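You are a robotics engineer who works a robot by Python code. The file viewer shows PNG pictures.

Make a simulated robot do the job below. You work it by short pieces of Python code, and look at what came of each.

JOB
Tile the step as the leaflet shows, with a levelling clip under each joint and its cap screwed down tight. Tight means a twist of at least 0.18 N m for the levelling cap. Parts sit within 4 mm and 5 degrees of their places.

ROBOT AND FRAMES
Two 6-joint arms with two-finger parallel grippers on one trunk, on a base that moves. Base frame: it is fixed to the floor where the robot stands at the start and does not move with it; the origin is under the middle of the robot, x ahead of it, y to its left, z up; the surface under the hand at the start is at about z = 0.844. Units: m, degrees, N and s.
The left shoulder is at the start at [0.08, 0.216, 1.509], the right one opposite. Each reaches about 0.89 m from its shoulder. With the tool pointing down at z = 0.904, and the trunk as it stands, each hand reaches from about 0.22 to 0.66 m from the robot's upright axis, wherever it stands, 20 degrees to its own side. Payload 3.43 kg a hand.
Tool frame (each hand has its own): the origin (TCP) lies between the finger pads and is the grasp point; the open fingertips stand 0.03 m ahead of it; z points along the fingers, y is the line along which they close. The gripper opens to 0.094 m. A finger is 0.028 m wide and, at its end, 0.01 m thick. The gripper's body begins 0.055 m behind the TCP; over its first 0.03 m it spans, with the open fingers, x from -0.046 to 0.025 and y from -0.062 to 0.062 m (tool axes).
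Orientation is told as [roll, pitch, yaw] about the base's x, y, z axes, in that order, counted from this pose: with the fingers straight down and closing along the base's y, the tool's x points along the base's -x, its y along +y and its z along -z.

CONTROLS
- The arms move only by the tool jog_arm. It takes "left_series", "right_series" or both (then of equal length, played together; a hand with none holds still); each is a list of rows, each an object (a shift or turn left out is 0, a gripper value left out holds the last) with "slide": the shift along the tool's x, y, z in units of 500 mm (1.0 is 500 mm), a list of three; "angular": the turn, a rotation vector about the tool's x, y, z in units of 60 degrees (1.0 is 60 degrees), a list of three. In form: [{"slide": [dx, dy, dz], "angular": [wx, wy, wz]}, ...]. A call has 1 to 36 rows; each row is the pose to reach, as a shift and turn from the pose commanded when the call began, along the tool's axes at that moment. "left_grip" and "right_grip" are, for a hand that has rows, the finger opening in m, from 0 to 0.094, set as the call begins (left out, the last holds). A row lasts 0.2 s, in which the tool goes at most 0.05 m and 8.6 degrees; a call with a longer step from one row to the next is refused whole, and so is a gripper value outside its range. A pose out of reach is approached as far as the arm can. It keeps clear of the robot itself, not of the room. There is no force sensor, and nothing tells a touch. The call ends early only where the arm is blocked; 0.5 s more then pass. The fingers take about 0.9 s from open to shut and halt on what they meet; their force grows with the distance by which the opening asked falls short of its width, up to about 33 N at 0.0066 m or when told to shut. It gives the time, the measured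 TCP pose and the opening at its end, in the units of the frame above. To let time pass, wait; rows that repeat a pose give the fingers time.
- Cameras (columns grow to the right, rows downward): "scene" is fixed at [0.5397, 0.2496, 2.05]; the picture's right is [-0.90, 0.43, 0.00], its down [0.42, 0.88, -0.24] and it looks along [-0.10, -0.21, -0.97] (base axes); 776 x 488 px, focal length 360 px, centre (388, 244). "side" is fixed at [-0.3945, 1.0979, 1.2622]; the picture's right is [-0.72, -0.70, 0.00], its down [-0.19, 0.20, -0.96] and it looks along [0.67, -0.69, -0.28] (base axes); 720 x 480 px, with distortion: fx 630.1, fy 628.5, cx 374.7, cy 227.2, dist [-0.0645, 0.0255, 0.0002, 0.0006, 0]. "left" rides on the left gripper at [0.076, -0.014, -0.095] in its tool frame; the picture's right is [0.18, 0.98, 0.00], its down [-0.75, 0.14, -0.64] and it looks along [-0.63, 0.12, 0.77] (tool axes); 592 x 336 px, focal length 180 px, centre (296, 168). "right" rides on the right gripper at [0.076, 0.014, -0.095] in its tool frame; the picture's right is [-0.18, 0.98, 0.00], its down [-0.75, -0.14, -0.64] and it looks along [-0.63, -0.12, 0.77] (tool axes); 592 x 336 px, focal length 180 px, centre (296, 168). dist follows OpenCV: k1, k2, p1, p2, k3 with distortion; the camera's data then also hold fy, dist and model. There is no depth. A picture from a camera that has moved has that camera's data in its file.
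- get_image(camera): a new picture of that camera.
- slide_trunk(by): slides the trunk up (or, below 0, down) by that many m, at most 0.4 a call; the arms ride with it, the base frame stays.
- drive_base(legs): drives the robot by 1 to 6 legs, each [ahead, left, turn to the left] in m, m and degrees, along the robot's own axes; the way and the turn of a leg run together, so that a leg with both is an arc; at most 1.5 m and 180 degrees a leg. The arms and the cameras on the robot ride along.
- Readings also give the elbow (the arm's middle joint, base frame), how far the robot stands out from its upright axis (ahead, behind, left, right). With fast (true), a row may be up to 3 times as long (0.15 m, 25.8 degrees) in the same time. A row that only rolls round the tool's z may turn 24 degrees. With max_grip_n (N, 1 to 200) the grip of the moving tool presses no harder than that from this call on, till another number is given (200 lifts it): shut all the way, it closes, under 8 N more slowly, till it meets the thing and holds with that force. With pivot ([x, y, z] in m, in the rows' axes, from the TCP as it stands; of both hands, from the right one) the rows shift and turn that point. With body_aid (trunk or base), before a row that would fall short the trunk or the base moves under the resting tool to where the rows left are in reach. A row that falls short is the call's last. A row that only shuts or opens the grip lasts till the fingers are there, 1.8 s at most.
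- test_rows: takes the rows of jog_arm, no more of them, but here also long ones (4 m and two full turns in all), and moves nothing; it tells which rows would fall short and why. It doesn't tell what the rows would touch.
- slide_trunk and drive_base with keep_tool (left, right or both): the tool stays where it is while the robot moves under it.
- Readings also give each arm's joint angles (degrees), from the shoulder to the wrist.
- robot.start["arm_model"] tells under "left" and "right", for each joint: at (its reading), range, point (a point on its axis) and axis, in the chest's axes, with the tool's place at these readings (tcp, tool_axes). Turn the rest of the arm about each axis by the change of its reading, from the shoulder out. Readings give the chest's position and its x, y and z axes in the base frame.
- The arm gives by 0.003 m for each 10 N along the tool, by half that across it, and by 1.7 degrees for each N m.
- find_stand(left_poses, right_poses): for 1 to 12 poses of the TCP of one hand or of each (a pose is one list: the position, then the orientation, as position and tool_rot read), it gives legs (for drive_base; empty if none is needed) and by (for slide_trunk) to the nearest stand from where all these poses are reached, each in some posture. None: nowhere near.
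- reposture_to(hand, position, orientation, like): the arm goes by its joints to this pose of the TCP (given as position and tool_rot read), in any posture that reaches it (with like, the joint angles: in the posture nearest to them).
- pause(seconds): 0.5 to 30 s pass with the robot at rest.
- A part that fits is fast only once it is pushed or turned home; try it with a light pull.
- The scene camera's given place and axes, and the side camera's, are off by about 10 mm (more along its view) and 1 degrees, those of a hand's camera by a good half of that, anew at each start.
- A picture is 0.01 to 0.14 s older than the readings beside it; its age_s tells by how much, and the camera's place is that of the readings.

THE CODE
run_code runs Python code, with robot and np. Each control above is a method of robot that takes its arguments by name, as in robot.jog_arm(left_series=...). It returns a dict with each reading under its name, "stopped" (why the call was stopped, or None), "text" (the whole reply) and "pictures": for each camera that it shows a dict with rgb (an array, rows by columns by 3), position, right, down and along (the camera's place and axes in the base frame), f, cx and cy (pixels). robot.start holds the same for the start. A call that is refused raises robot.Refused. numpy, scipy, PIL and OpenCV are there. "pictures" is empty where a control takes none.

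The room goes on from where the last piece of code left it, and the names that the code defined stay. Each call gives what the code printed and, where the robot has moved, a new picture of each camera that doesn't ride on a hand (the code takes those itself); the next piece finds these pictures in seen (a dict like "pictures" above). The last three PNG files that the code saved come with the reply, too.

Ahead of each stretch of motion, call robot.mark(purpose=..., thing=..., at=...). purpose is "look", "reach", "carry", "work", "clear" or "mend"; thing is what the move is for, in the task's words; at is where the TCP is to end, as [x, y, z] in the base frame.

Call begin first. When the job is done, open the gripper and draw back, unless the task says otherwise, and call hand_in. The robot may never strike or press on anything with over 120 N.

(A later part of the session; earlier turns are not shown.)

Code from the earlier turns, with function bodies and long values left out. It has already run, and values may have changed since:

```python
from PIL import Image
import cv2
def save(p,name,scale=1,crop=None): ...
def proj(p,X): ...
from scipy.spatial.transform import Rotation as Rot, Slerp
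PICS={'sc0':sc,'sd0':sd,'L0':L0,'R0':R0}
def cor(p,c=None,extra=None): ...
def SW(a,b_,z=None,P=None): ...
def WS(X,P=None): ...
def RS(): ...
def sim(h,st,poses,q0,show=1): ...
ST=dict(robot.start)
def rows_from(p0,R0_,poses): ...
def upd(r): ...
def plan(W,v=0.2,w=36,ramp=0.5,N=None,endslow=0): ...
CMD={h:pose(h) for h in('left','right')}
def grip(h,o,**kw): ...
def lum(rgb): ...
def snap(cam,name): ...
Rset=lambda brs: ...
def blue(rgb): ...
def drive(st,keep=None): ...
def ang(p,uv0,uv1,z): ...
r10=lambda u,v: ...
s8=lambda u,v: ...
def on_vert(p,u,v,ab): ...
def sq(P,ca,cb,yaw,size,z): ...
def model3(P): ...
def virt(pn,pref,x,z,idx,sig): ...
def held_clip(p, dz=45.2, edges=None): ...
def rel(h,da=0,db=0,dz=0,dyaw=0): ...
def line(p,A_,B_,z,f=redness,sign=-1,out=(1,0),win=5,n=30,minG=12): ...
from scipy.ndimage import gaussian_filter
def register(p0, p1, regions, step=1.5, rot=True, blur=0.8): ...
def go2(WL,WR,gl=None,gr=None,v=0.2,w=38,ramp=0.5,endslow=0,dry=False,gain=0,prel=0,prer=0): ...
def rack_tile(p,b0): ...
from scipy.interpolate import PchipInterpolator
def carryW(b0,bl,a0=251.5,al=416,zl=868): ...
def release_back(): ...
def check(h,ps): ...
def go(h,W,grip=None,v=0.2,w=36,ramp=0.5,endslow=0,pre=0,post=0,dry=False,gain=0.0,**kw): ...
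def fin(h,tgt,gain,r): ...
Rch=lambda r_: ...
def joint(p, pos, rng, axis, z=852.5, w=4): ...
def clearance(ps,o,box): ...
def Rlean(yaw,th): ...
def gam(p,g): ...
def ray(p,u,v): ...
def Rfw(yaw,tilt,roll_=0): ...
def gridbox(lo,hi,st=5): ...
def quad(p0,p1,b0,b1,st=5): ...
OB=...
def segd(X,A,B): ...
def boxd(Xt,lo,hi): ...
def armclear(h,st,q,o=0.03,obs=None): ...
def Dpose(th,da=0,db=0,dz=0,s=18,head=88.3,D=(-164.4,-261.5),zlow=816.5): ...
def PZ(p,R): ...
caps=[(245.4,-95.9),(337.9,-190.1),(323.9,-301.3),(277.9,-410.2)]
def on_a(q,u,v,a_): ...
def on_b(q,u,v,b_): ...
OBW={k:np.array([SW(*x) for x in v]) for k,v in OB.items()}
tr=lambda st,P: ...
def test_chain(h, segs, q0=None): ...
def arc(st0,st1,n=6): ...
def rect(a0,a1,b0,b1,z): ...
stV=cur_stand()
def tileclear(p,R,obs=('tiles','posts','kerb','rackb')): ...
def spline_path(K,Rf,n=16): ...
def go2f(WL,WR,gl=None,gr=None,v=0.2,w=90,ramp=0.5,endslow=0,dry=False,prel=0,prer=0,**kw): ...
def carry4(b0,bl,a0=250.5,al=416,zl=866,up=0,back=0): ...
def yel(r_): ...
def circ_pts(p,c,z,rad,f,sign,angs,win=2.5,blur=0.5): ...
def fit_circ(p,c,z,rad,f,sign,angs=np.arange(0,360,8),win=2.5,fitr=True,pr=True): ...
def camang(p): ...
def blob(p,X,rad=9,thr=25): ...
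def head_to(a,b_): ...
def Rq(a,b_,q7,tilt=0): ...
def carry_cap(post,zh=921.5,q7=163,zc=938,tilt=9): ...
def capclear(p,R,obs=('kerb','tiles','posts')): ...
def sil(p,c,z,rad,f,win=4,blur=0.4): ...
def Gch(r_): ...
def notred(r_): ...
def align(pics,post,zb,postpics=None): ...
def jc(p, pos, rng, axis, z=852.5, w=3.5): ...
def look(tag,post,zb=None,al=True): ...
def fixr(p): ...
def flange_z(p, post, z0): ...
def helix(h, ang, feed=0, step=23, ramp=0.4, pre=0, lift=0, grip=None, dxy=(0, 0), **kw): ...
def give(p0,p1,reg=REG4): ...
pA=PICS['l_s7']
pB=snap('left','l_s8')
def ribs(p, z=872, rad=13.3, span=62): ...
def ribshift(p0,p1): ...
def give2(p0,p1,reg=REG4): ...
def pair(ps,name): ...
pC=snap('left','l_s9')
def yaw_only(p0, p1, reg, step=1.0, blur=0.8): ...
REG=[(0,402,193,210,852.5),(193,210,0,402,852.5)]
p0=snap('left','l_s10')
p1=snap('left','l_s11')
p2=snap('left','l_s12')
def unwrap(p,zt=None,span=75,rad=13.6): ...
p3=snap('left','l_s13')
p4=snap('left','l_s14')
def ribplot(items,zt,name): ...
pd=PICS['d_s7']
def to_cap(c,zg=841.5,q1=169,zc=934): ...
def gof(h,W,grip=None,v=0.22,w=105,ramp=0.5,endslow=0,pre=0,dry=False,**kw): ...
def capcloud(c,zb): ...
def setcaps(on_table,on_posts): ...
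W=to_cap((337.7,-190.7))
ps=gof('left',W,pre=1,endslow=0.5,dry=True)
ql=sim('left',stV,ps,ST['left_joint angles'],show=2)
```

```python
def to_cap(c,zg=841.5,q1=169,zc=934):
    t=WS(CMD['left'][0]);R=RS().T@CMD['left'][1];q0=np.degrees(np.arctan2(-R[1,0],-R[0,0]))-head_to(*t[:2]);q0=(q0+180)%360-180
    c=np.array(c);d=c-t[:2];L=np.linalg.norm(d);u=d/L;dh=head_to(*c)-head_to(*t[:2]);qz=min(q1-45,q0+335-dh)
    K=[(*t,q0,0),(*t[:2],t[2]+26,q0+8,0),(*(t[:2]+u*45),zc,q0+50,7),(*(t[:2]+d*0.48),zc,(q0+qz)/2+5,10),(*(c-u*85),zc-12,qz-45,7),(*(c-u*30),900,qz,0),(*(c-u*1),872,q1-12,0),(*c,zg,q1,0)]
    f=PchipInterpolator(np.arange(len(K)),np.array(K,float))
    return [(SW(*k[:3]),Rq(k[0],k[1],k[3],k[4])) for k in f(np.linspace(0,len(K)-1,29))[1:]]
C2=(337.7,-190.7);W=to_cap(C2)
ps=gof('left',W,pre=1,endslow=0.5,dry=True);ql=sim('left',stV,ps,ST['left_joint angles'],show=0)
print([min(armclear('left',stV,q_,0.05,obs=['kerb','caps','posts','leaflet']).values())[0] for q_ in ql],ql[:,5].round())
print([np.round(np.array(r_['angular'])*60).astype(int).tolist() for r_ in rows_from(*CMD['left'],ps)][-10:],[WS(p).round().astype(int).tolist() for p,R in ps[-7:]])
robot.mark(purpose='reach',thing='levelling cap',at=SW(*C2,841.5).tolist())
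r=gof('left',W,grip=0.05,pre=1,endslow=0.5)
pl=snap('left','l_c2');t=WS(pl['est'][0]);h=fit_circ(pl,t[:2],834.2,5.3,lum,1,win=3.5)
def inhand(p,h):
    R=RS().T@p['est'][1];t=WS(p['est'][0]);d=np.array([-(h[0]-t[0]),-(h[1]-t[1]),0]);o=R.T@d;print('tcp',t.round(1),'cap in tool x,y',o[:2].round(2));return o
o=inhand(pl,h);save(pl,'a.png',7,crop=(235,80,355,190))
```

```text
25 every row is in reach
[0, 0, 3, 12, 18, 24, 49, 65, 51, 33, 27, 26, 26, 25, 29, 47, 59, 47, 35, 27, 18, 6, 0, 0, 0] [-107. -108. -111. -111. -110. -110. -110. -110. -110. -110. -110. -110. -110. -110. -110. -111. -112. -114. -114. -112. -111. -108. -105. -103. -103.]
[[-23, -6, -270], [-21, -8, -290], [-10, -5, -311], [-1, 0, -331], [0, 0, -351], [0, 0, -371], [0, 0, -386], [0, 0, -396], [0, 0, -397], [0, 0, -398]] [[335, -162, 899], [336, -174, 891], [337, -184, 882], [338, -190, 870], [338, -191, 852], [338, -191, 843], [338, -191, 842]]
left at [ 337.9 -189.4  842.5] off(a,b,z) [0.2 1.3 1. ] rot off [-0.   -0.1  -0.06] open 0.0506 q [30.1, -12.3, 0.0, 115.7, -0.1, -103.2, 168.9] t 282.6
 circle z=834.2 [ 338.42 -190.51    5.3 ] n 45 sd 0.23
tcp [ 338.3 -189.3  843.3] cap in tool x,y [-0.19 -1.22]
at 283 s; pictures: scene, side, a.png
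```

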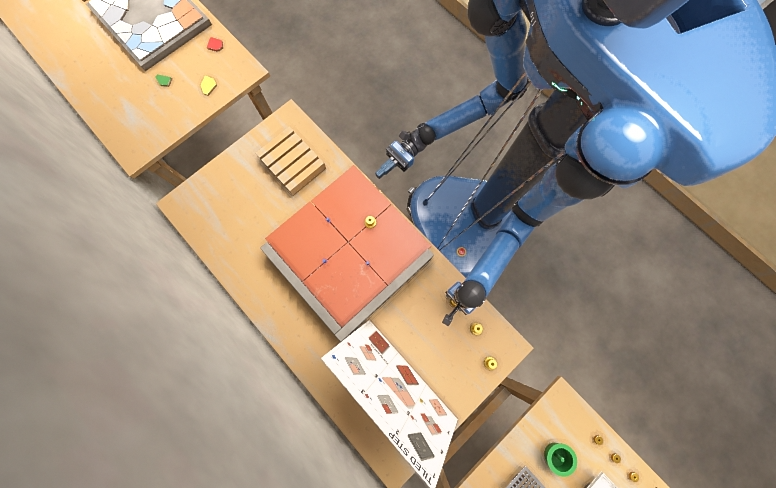

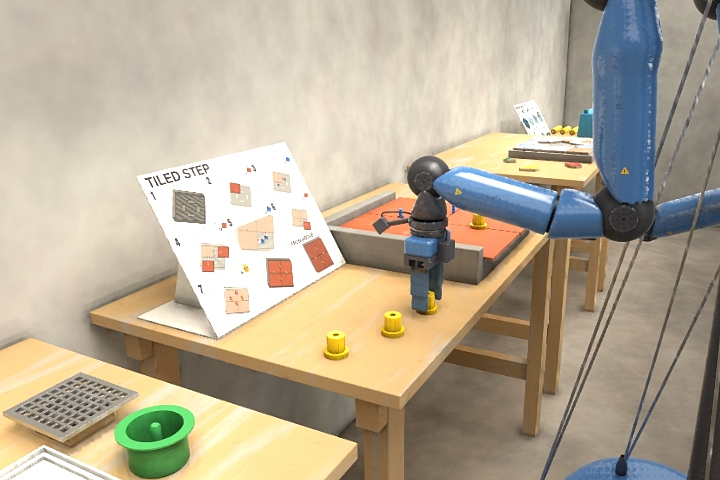

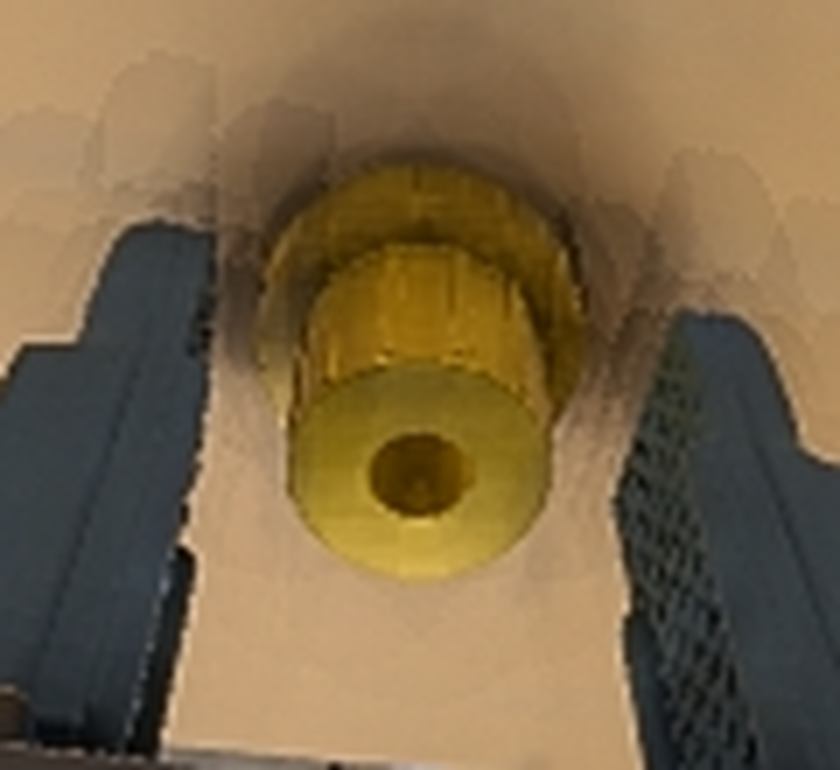

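```python
def carry_cap(post,dz,q7=169,zc=None,tilt=10):
    t=WS(CMD['left'][0]);d=np.array(post)-t[:2];u=d/np.linalg.norm(d);zc=zc or 898+dz
    p1=t[:2]+u*14;p2=np.array(post)-u*25
    return [(SW(*p1,zc),Rq(*p1,q7,tilt),(0.5,0.2)),(SW(*(t[:2]+d*0.55),zc),Rq(*(t[:2]+d*0.55),q7,tilt*0.7),(0.5,0.5)),(SW(*p2,zc),Rq(*p2,q7,1),(0.3,0.5)),(SW(*post,884+dz),Rq(*post,q7))]
def capclear(p,R,dz,obs=('kerb','posts','caps')):
    out=[]
    for k in obs:
        Xt=(OBW[k]-p)@R*1000;out.append(int(np.hypot(np.maximum(np.hypot(Xt[:,0],Xt[:,1])-20,0),np.maximum(np.maximum(Xt[:,2]-dz,-Xt[:,2]),0)).min()))
    return tuple(out)
r=grip('left',0.0,max_grip_n=14)
pl=snap('left','l_c2b');t=WS(pl['est'][0]);h=fit_circ(pl,t[:2],834.2,5.3,lum,1);o=inhand(pl,h)
DZ=41.7;PC_=(201.4,303.6)
setcaps(caps[2:],[(303,200.5)])
W=carry_cap((199.6,304.3),DZ)
ps=go('left',W,dry=True,v=0.22,endslow=0.4);print([capclear(p,R,DZ) for p,R in ps]);ql=sim('left',stV,ps,ST['left_joint angles'],show=0);print(ql[:,5].round(),ql[:,6].round())
```

```text
left at [ 338.3 -189.9  842.4] off(a,b,z) [0.6 0.8 0.9] rot off [-0.   -0.1  -0.16] open 0.0256 q [30.2, -12.4, 0.0, 115.7, -0.1, -103.2, 168.8] t 284.5
 circle z=834.2 [ 338.58 -190.02    5.21] n 42 sd 0.36
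tcp [ 338.7 -189.8  843.2] cap in tool x,y [ 0.06 -0.2 ]
17 rows every row is in reach
[(141, 294, 72), (137, 289, 79), (127, 278, 99), (96, 243, 140), (56, 200, 179), (25, 158, 220), (21, 117, 180), (24, 79, 141), (54, 48, 104), (93, 34, 70), (134, 45, 46), (175, 55, 41), (199, 50, 58), (189, 21, 84), (183, 13, 101), (180, 7, 107), (179, 7, 108)]
[-103. -105. -109. -111. -112. -113. -113. -113. -113. -112. -110. -108. -105. -101.  -96.  -93.  -92.] [169. 169. 169. 171. 172. 172. 172. 172. 172. 171. 170. 170. 170. 169. 169. 169. 169.]
at 285 s; pictures: scene, side
```

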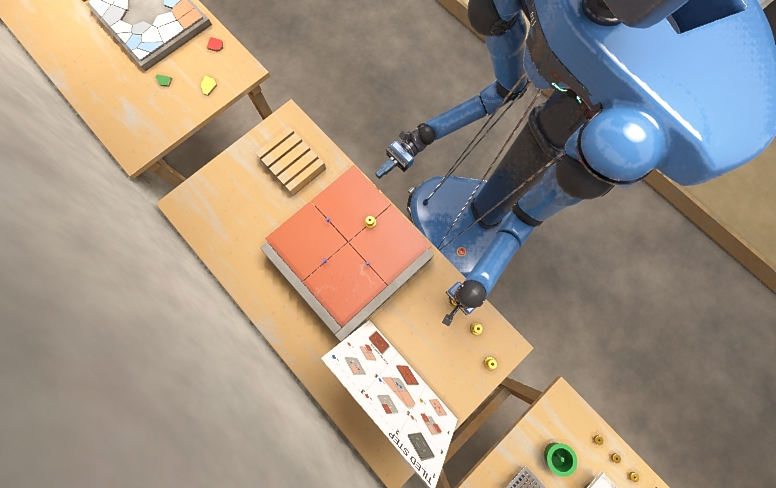

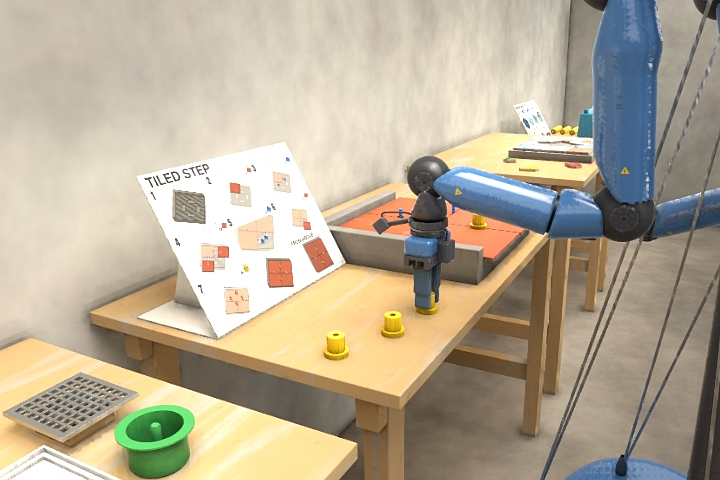

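```python
def carry_cap(post,dz,q7=169,zc=None,tilt=10):
    t=WS(CMD['left'][0]);d=np.array(post)-t[:2];u=d/np.linalg.norm(d);zc=zc or 898+dz
    p1=t[:2]+u*14;p2=np.array(post)-u*25;pm=t[:2]+d*0.55
    return [(SW(*p1,zc),Rq(*p1,q7-4,tilt),(0.5,0.2)),(SW(*pm,zc),Rq(*pm,q7-4,tilt*0.7),(0.5,0.5)),(SW(*p2,zc),Rq(*p2,q7,1),(0.3,0.5)),(SW(*post,884+dz),Rq(*post,q7))]
W=carry_cap((199.6,304.3),DZ)
robot.mark(purpose='carry',thing='levelling cap',at=SW(*PC_,908).tolist())
r=go('left',W,v=0.22,endslow=0.4)
def look(tag,post,dz=41.7):
    pl=snap('left','l_'+tag);t=WS(pl['est'][0]);pr=fixr(snap('right','r_'+tag));pd=snap('side','d_'+tag)
    h=fit_circ(pl,t[:2],t[2]-dz+33.2,5.3,lum,1,pr=False);inhand(pl,h)
    def crop(p,s,r_):
        u=proj(cor(p),SW(*post,875));x0,y0=int(u[0])-r_,int(u[1])-r_
        return np.array(Image.fromarray(p['rgb']).crop((x0,y0,x0+2*r_,y0+2*r_)).resize((s,s),Image.LANCZOS))
    Image.fromarray(np.hstack([crop(pr,600,30),crop(pd,600,24),np.array(Image.fromarray(pl['rgb']).crop((245,80,345,180)).resize((600,600),Image.LANCZOS))])).save('a.png')
    return pl,pr,pd,t
pl,pr,pd,t=look('c2h',PC_)
d=align([pr,pd],PC_,t[2]-DZ);save(pl,'b.png',2)
jc(pl,201.5,(225,275),'a');jc(pl,201.5,(335,390),'a');jc(pl,202.5,(120,190),'b')
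```

```text
left at [202.1 304.3 928.5] off(a,b,z) [2.5 0.  2.8] rot off [-0.12 -0.19  0.03] open 0.0256 q [-27.1, 46.2, 0.0, 47.8, -0.1, -93.8, 169.3] t 288.4
tcp [201.8 304.7 929.1] cap in tool x,y [ 0.57 -0.  ]
  right n [ 0.06 -1.  ] flange -1.52 r 19.7 post -0.82 r 4.1  cap-post -0.70
  side n [-0.94 -0.35] flange -1.34 r 18.8 post 0.15 r 4.4  cap-post -1.49
  cap-post (a,b) [1.31 0.78]
  joint a at 200.40 (width 5.82) over (225, 275)
  joint a at 201.50 (width 3.50) over (335, 390)
  joint b at 201.20 (width 2.72) over (120, 190)
at 288 s; pictures: scene, side, a.png, b.png
```

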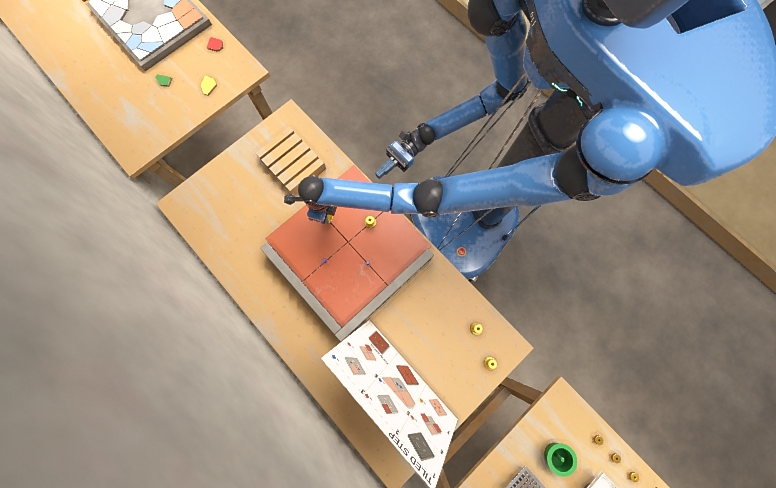

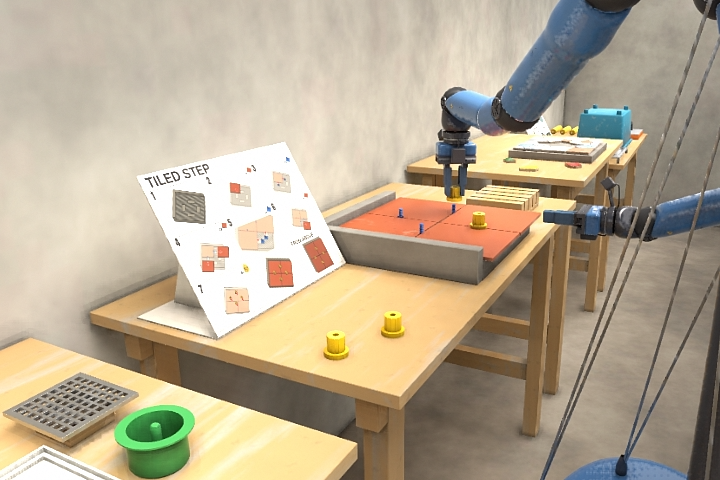

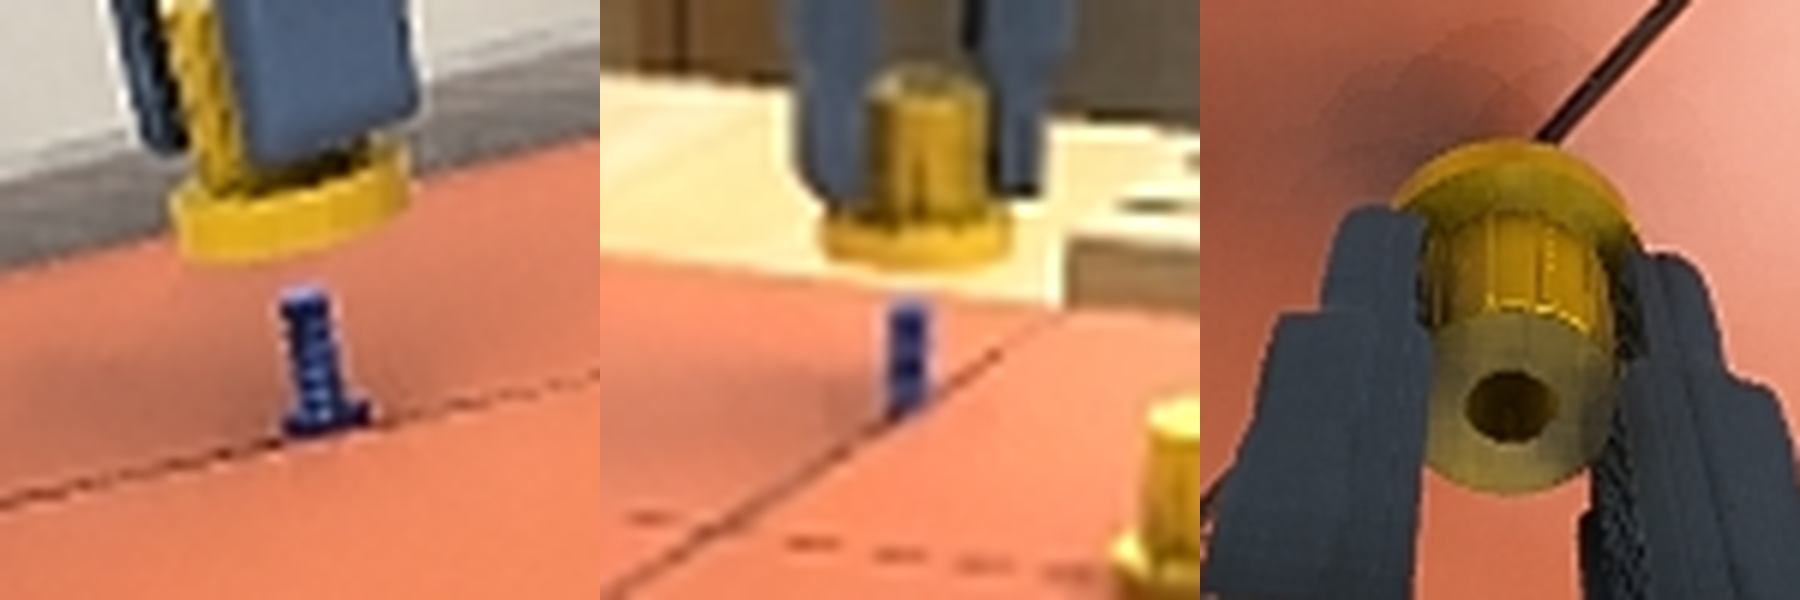

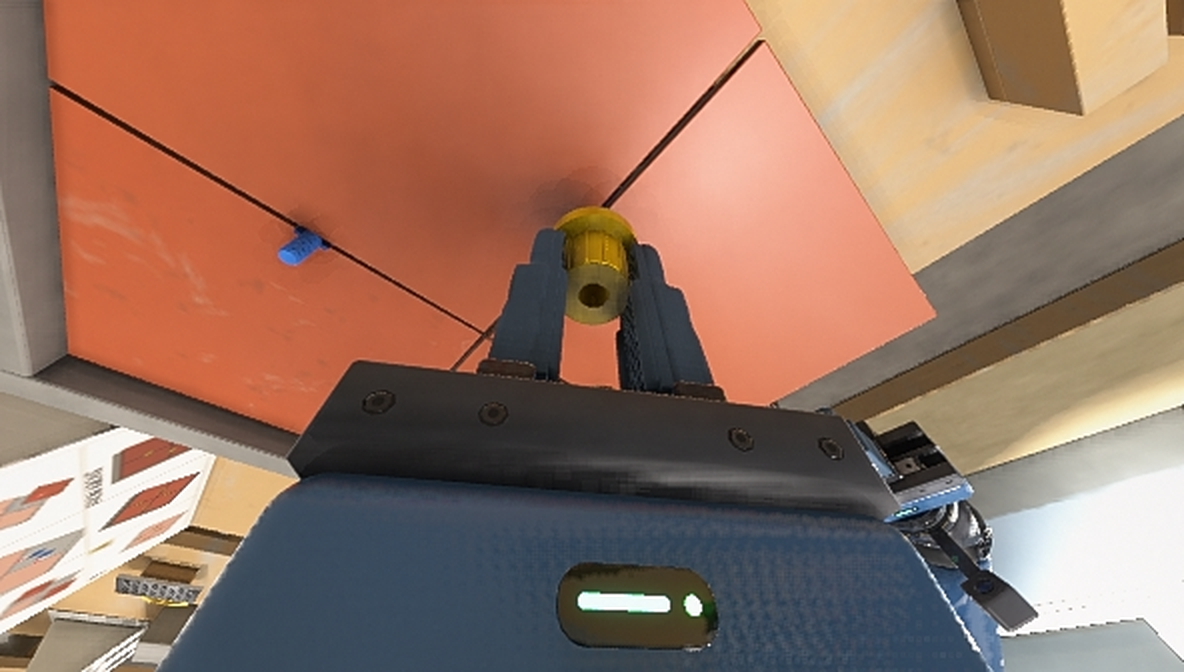

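```python
RQ=CMD['left'][1];hov2=[pr,pd]
r=go('left',[(SW(198.9,304.0,918),RQ,(0.3,0.3)),(SW(198.9,304.0,905.0),RQ)],v=0.05,endslow=0.3)
pl,pr,pd,t=look('c2a',PC_)
def fz(pr,pd,post,z0): z=(flange_z(pr,post,z0),flange_z(pd,post,z0));print('flange right %.2f side %.2f'%z);return np.mean(z)
zb=fz(pr,pd,PC_,867);d=align([pr,pd],PC_,zb,postpics=hov2)
```

```text
left at [203.  302.3 908.6] off(a,b,z) [ 4.1 -1.7  3.6] rot off [-0.12 -0.19  0.03] open 0.0256 q [-26.8, 46.9, 0.0, 42.8, -0.1, -89.5, 169.1] t 289.6
tcp [202.3 302.2 908.7] cap in tool x,y [0.58 0.03]
flange right 866.53 side 867.32
  right n [ 0.06 -1.  ] flange -1.06 r 19.3 post -0.82 r 4.1  cap-post -0.24
  side n [-0.94 -0.35] flange 0.06 r 18.9 post 0.15 r 4.4  cap-post -0.10
  cap-post (a,b) [0.01 0.24]
at 290 s; pictures: scene, side, a.png
```

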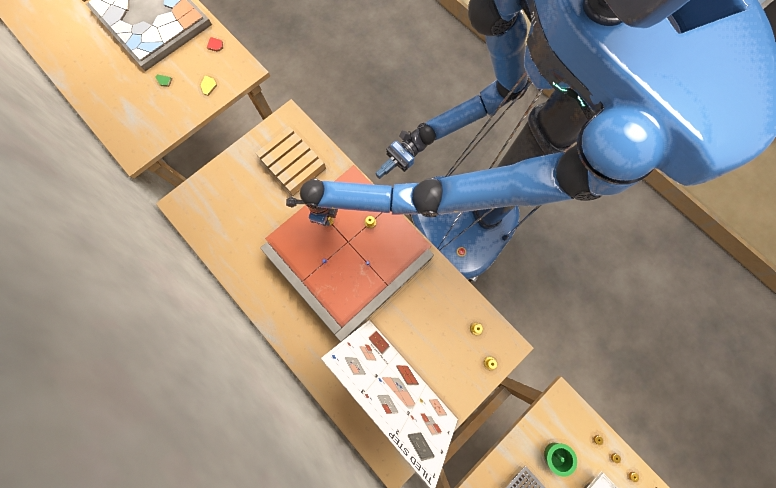

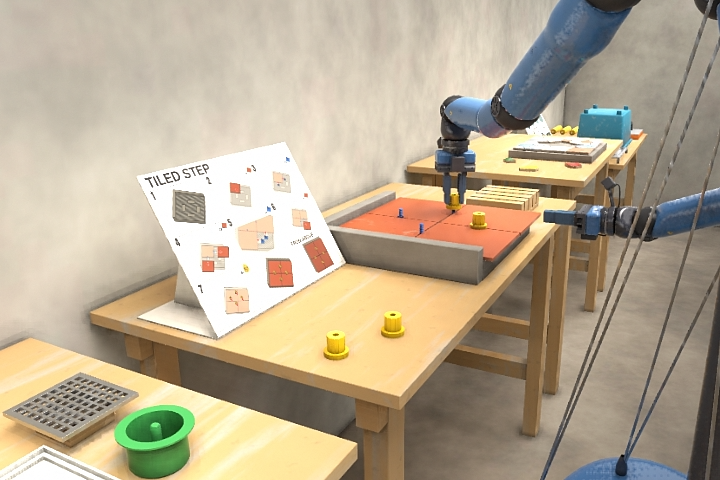

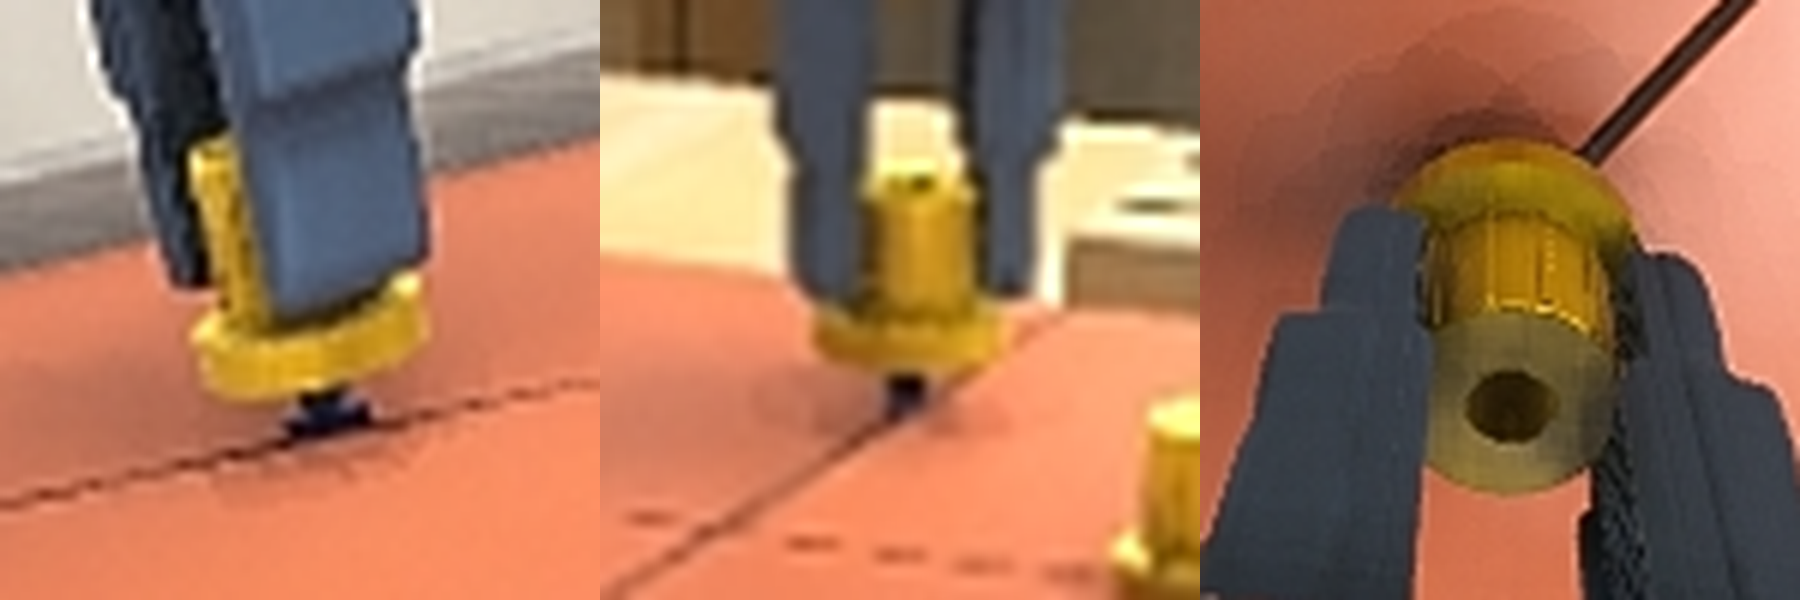

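```python
robot.mark(purpose='work',thing='levelling cap',at=SW(*PC_,896).tolist())
r=helix('left',338,feed=3.3)
pl,pr,pd,t=look('c2s1',PC_);zb=fz(pr,pd,PC_,864)
jc(pl,201.5,(335,390),'a');jc(pl,202.5,(120,190),'b')
```

```text
left at [201.4 303.2 905.5] off(a,b,z) [ 2.5 -0.8  3.8] rot off [ 0.24 -0.18  0.23] open 0.0256 q [-27.0, 47.4, 0.0, 41.1, -0.2, -88.6, -168.6] t 293.4
tcp [200.7 303.9 906.4] cap in tool x,y [ 0.49 -0.04]
flange right 863.00 side 864.31
  joint a at 201.48 (width 3.69) over (335, 390)
  joint b at 200.24 (width 2.84) over (120, 190)
at 293 s; pictures: scene, side, a.png
```

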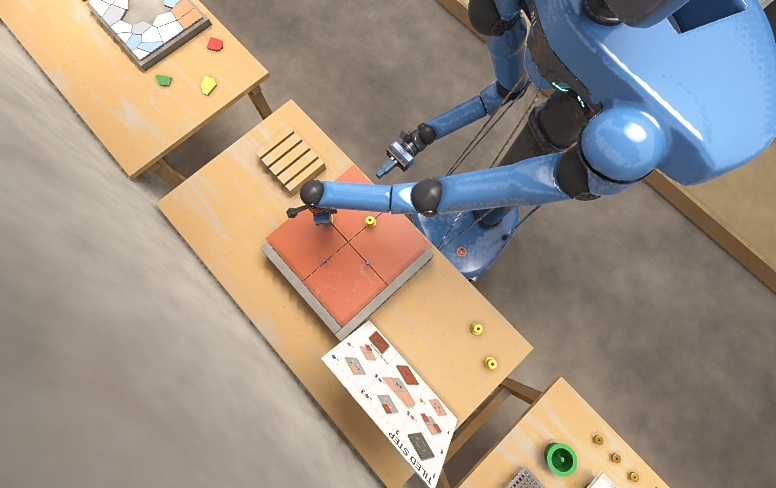

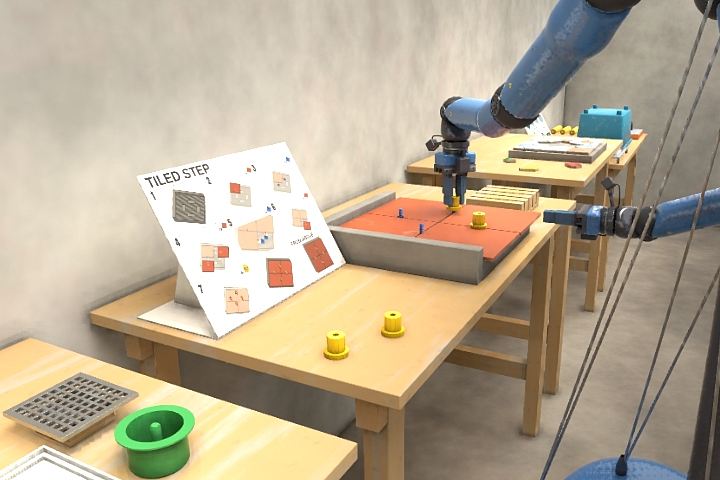

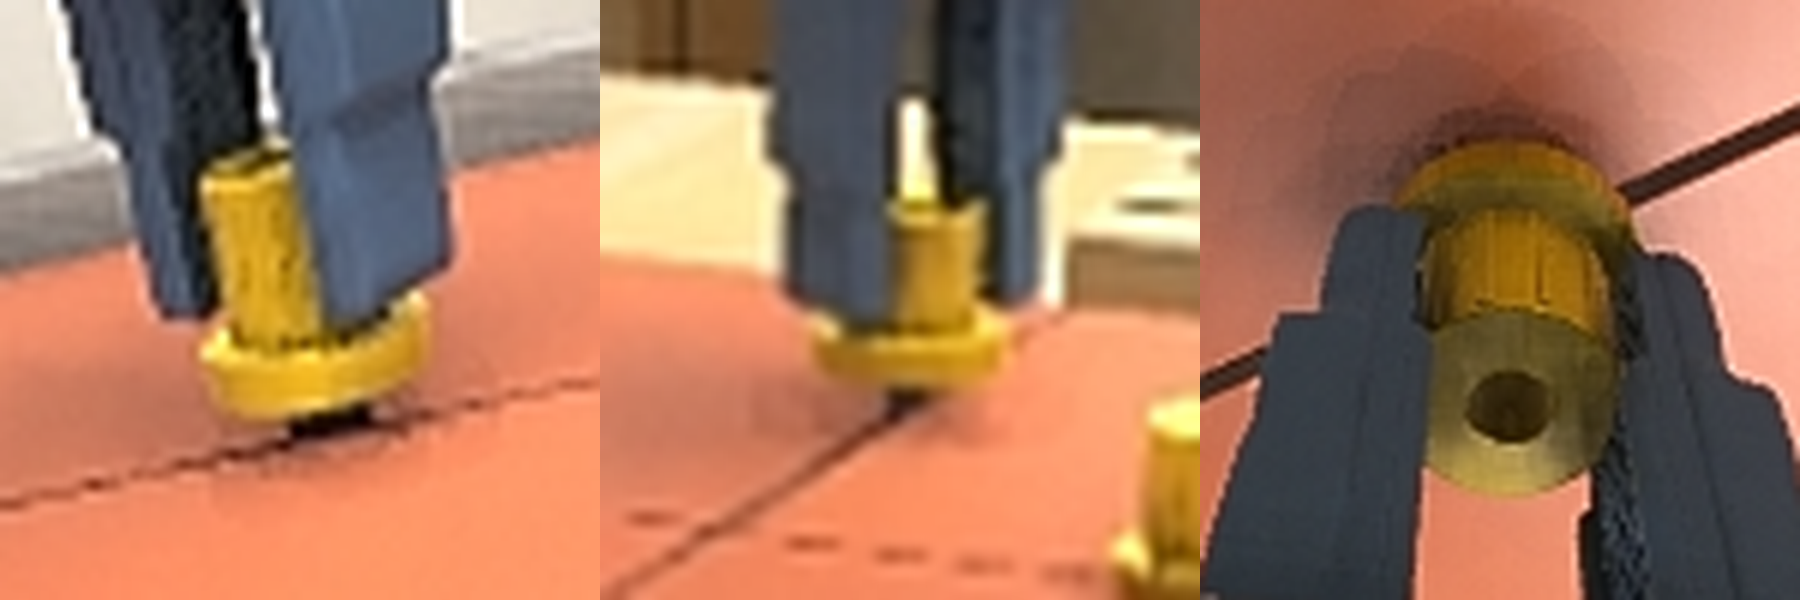

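```python
def cycle(tag,post,zb,ang=338,feed=3.0,back=None,**kw):
    r=helix('left',-(back or ang),pre=1,lift=0.2,grip=0.042)
    pl=snap('left','l_'+tag+'o');t=WS(pl['est'][0]);h=fit_circ(pl,t[:2],zb+33.0,5.3,lum,1,pr=False,win=3);d=h[:2]-t[:2]
    print('  cap-tcp',d.round(2),'tcp above cap bottom %.1f'%(t[2]-zb));assert np.linalg.norm(d)<3 and t[2]-zb>37.5
    dxy=d*0.7 if np.linalg.norm(d)>0.9 else (0,0)
    r=helix('left',ang,feed=feed,pre=1,grip=0.0,dxy=dxy,**kw)
    pl,pr,pd,t=look(tag,post);return fz(pr,pd,post,zb-2.85*ang/338)
for k in(2,3,4): zb=cycle('c2s%d'%k,PC_,zb)
pl=PICS['l_c2s4'];jc(pl,201.5,(335,390),'a');jc(pl,202.5,(120,190),'b')
```

```text
left at [198.8 303.6 901.7] off(a,b,z) [-0.1 -0.4 -0.2] rot off [0.17 0.1  0.13] open 0.0424 q [-26.8, 48.0, 0.0, 39.8, 0.0, -88.0, 169.2] t 297.8
  cap-tcp [2.48 0.04] tcp above cap bottom 39.0
left at [201.  303.6 900.9] off(a,b,z) [ 0.4 -0.4  2. ] rot off [-0.34 -0.12  0.03] open 0.0273 q [-26.9, 46.9, 0.0, 41.2, 0.0, -87.8, -168.8] t 302.8
tcp [201.  304.2 900.4] cap in tool x,y [1.9  1.23]
flange right 861.30 side 861.61
left at [201.9 304.  900.2] off(a,b,z) [ 1.3 -0.1  1.1] rot off [-0.26 -0.16  0.23] open 0.0427 q [-26.9, 46.9, 0.0, 41.3, 0.1, -88.0, 169.3] t 307.0
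  cap-tcp [ 0.06 -0.26] tcp above cap bottom 39.7
left at [201.6 303.  897.5] off(a,b,z) [ 1.  -1.   1.4] rot off [-0.04 -0.22 -0.17] open 0.0255 q [-26.9, 47.1, 0.0, 40.4, -0.2, -87.4, -169.0] t 312.2
tcp [201.6 302.4 898.1] cap in tool x,y [-0.63  0.09]
flange right 857.11 side 857.76
left at [200.4 303.9 897.9] off(a,b,z) [-0.2 -0.1  1.6] rot off [-0.26 -0.16 -0.07] open 0.0424 q [-26.9, 47.1, 0.0, 40.5, 0.0, -87.3, 169.1] t 316.7
  cap-tcp [ 1.33 -1.03] tcp above cap bottom 41.0
left at [202.3 302.7 893. ] off(a,b,z) [ 0.7 -0.6 -0.3] rot off [-0.34 -0.12 -0.07] open 0.0274 q [-26.9, 47.0, 0.0, 40.0, 0.0, -86.7, -169.0] t 321.7
tcp [201.6 303.5 893.5] cap in tool x,y [-2.17  0.38]
flange right 855.22 side 854.78
  joint a at 202.08 (width 3.70) over (335, 390)
  joint b at 202.22 (width 2.83) over (120, 190)
at 322 s; pictures: scene, side, a.png
```

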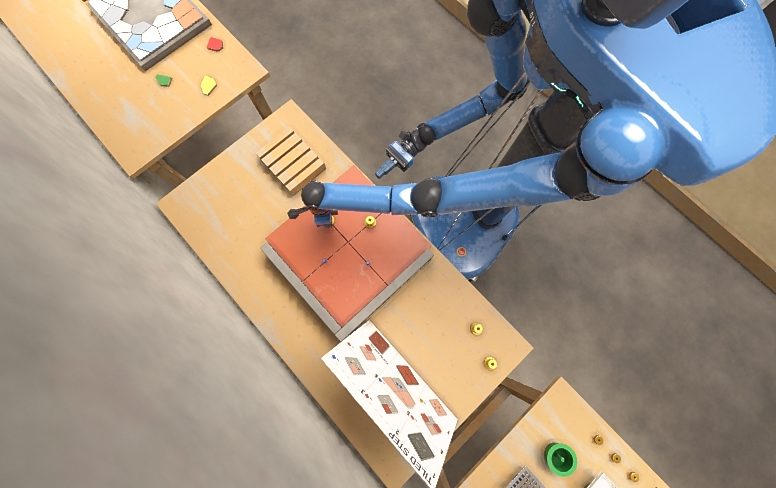

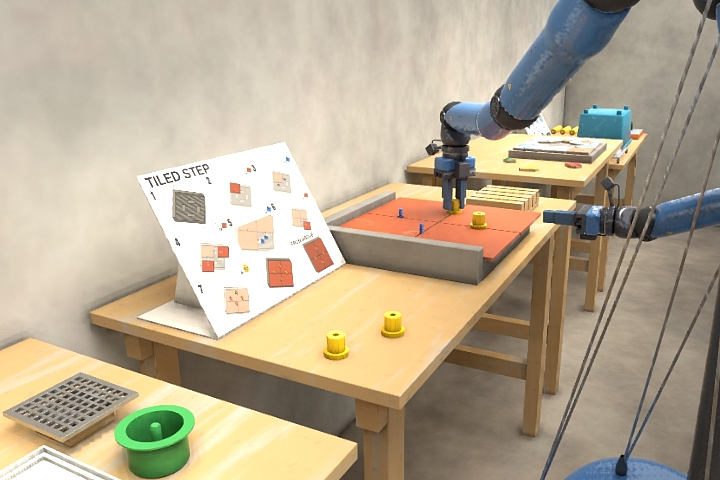

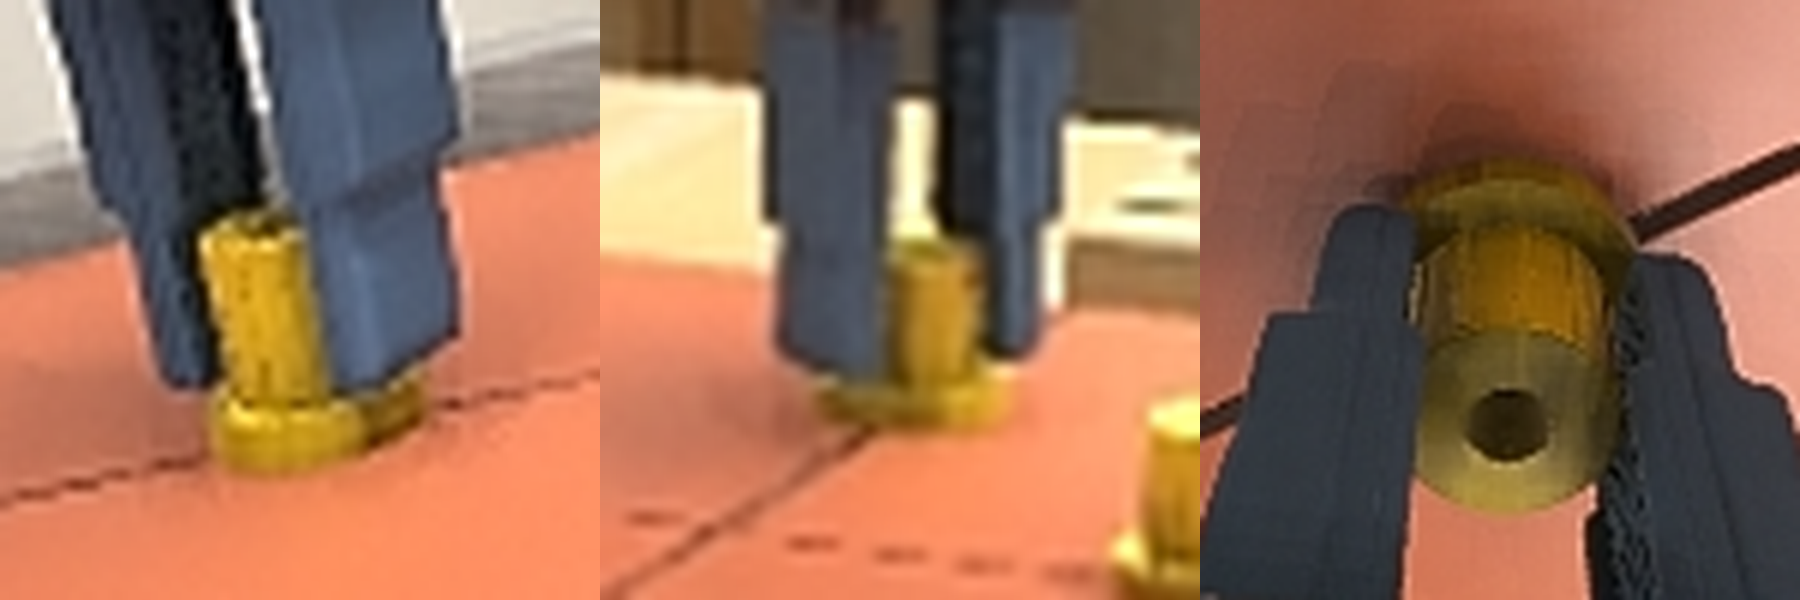

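```python
def finish(tag,post,zb,back=140,lift=1.2):
    r=helix('left',-back,pre=1,lift=lift,grip=0.042)
    p0=snap('left','l_'+tag+'f0');t=WS(p0['est'][0]);h=fit_circ(p0,t[:2],zb+33.0,5.3,lum,1,pr=False,win=3);d=h[:2]-t[:2]
    print('  cap-tcp',d.round(2),'tcp above cap bottom %.1f'%(t[2]-zb));assert np.linalg.norm(d)<3 and t[2]-zb>37.5
    r=helix('left',back-15,feed=0.8,pre=1,grip=0.0,step=18,dxy=d*0.6 if np.linalg.norm(d)>1 else (0,0))
    p1=snap('left','l_'+tag+'f1')
    r=helix('left',15,pre=1,grip=0.0,step=5,ramp=0.2,max_grip_n=200)
    p2,pr,pd,t=look(tag+'f2',post);fz(pr,pd,post,854.5)
    ribplot([('seated',p1),('tight',p2)],887.0,'b.png');pair([p1,p2],'c.png');return p1,p2
p1,p2=finish('c2',PC_,855.0)
jc(p2,201.5,(335,390),'a');jc(p2,202.5,(120,190),'b')
```

```text
left at [202.  301.2 894.3] off(a,b,z) [ 0.5 -2.1 -0.2] rot off [-0.15 -0.24 -0.07] open 0.0424 q [-26.9, 46.5, 0.0, 41.1, -0.1, -87.3, -28.9] t 324.5
  cap-tcp [-0.96 -0.07] tcp above cap bottom 39.2
left at [201.7 301.6 894.5] off(a,b,z) [ 0.1 -1.7  0.8] rot off [0.   0.   0.03] open 0.0256 q [-26.9, 46.9, 0.0, 40.3, 0.0, -87.2, -153.8] t 328.6
left at [201.4 301.7 894.1] off(a,b,z) [-0.2 -1.6  0.4] rot off [ 0.08 -0.06  0.53] open 0.0248 q [-26.9, 46.7, 0.0, 40.7, 0.0, -87.4, -168.3] t 329.9
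tcp [201.5 301.4 894.7] cap in tool x,y [0.11 0.2 ]
flange right 854.82 side 854.66
  joint a at 201.10 (width 3.76) over (335, 390)
  joint b at 200.30 (width 2.85) over (120, 190)
at 330 s; pictures: scene, side, a.png, b.png, c.png
```

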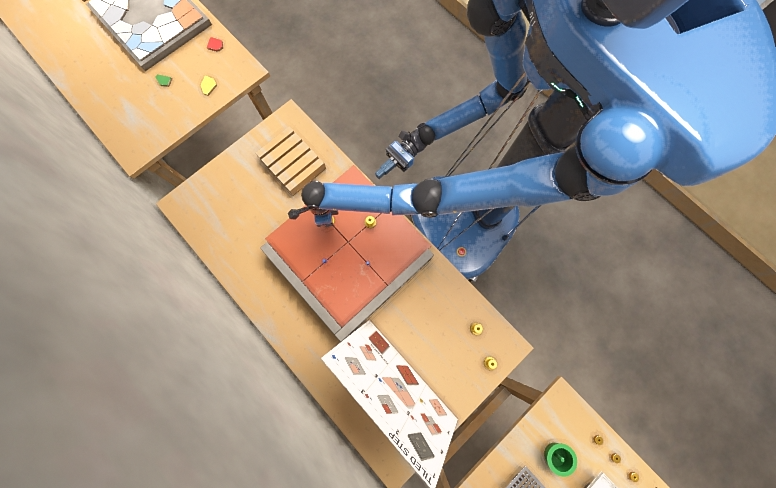

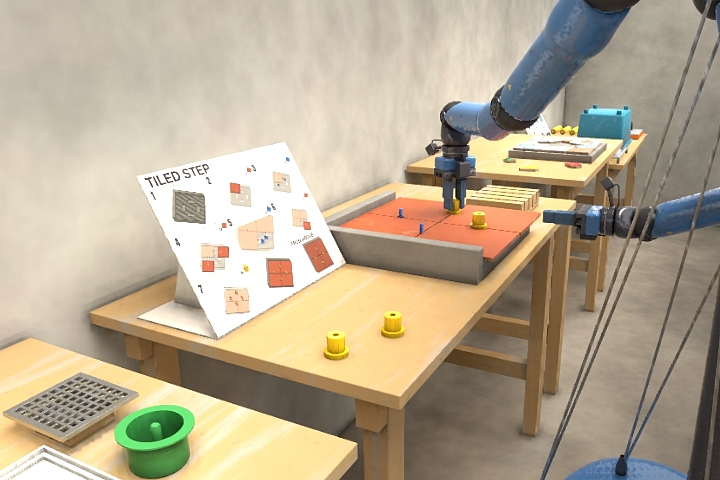

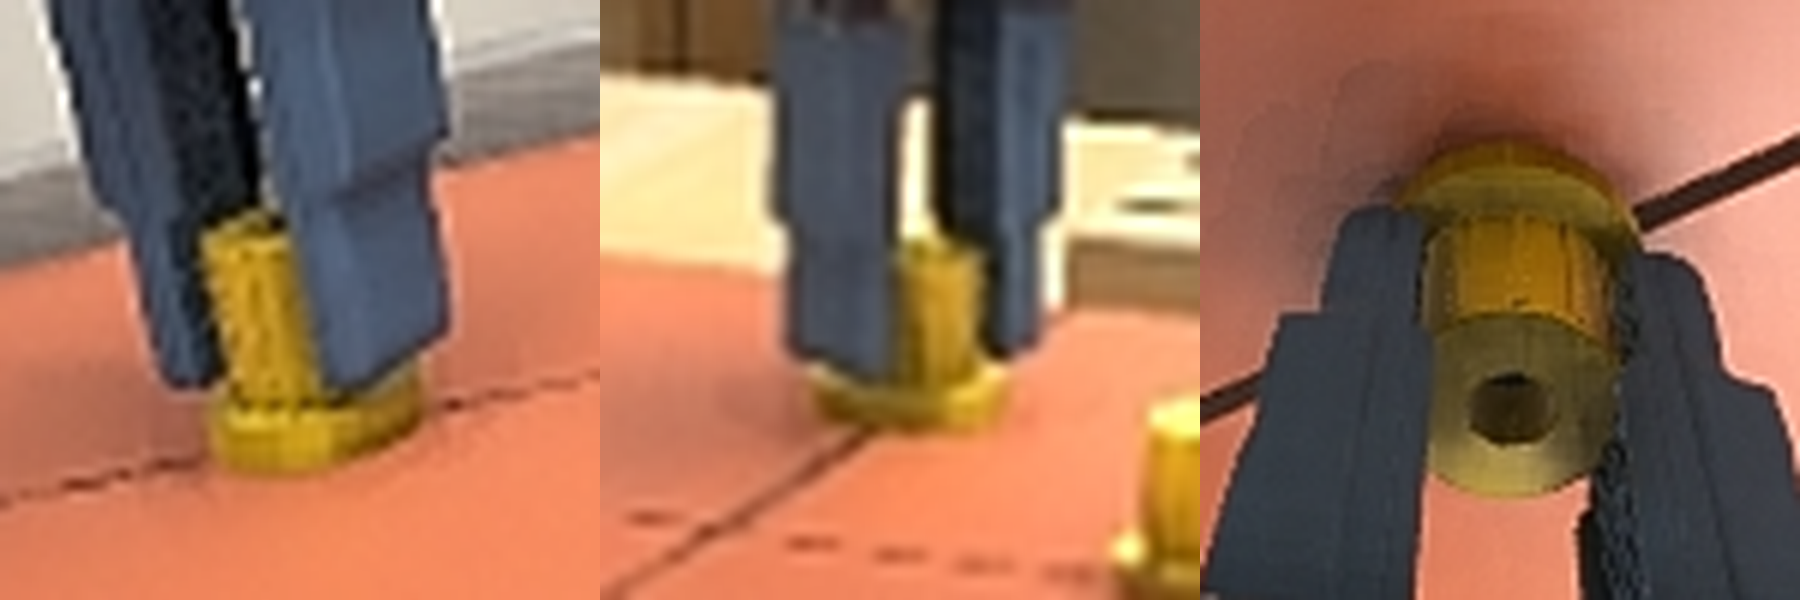

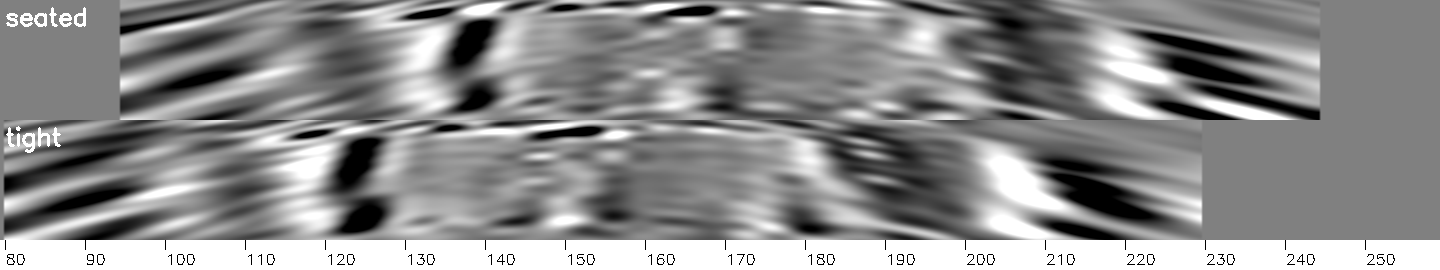

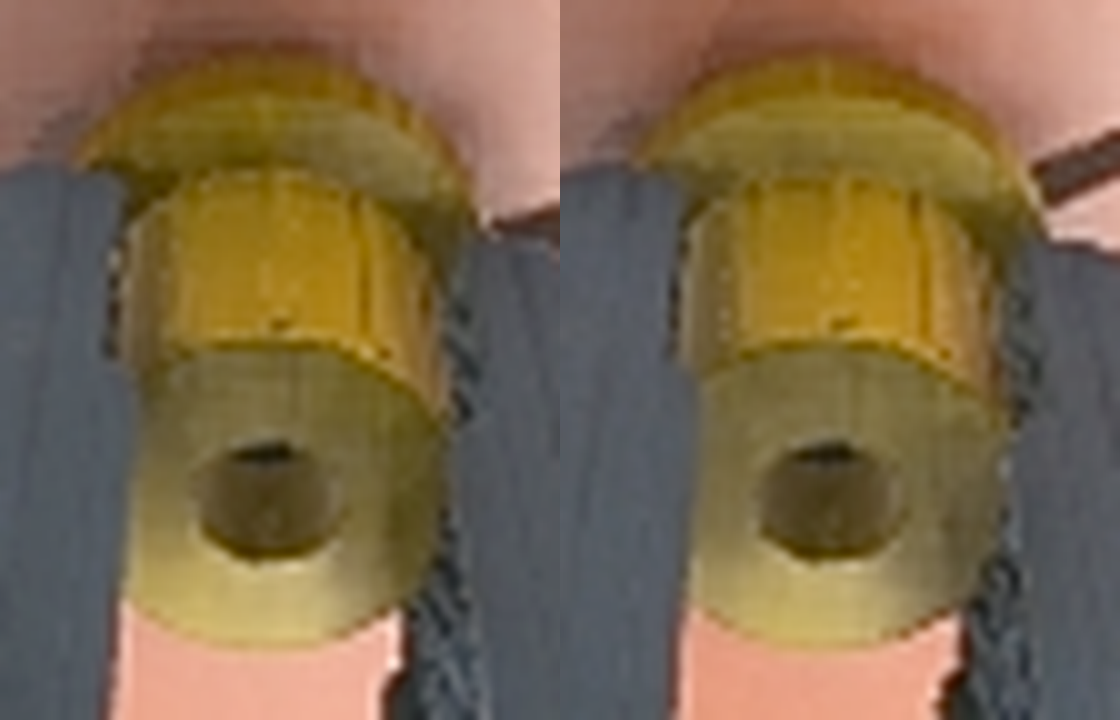

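```python
print('last 15:');yaw_only(p1,p2,REG)
r=helix('left',-62,pre=1,grip=0.042,step=18,ramp=0.3)
r=helix('left',48,pre=1,grip=0.0,step=12,ramp=0.3)
p3=snap('left','l_c2f3')
r=helix('left',14,step=5,ramp=0.2)
p4,pr,pd,t=look('c2f4',PC_);fz(pr,pd,PC_,854.5)
yaw_only(p3,p4,REG);yaw_only(p2,p4,REG)
ribplot([('f1',p1),('f2',p2),('f3',p3),('f4',p4)],887.0,'b.png');pair([p3,p4],'c.png')
jc(p4,201.5,(335,390),'a');jc(p4,202.5,(120,190),'b')
```

```text
last 15:
 yaw -14.330 shift [-0.08  0.66 -0.44] tilt [-0.1   0.16] n 5317 rms 7.7
left at [203.5 303.4 895.6] off(a,b,z) [2.  0.1 1.9] rot off [-0.13  0.05  0.03] open 0.042 q [-26.9, 46.6, 0.0, 41.0, 0.0, -87.6, -106.8] t 332.1
left at [204.  301.8 894.9] off(a,b,z) [ 2.4 -1.5  1.2] rot off [-0.09  0.04  0.83] open 0.0252 q [-26.9, 47.1, 0.0, 40.1, 0.0, -87.3, -153.9] t 334.3
left at [203.7 301.8 894.8] off(a,b,z) [ 2.1 -1.5  1.1] rot off [0.06 0.08 0.73] open 0.0258 q [-26.9, 47.1, 0.0, 40.0, 0.0, -87.2, -168.2] t 335.8
tcp [202.5 302.  895.4] cap in tool x,y [0.61 0.19]
flange right 854.73 side 854.76
 yaw -14.111 shift [ 0.15  0.59 -0.34] tilt [-0.18  0.15] n 5481 rms 6.4
 yaw 0.122 shift [ 0.15 -0.04  1.03] tilt [-0.02  0.17] n 2552 rms 2.7
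  joint a at 202.00 (width 3.82) over (335, 390)
  joint b at 201.08 (width 3.07) over (120, 190)
at 336 s; pictures: scene, side, a.png, b.png, c.png
```

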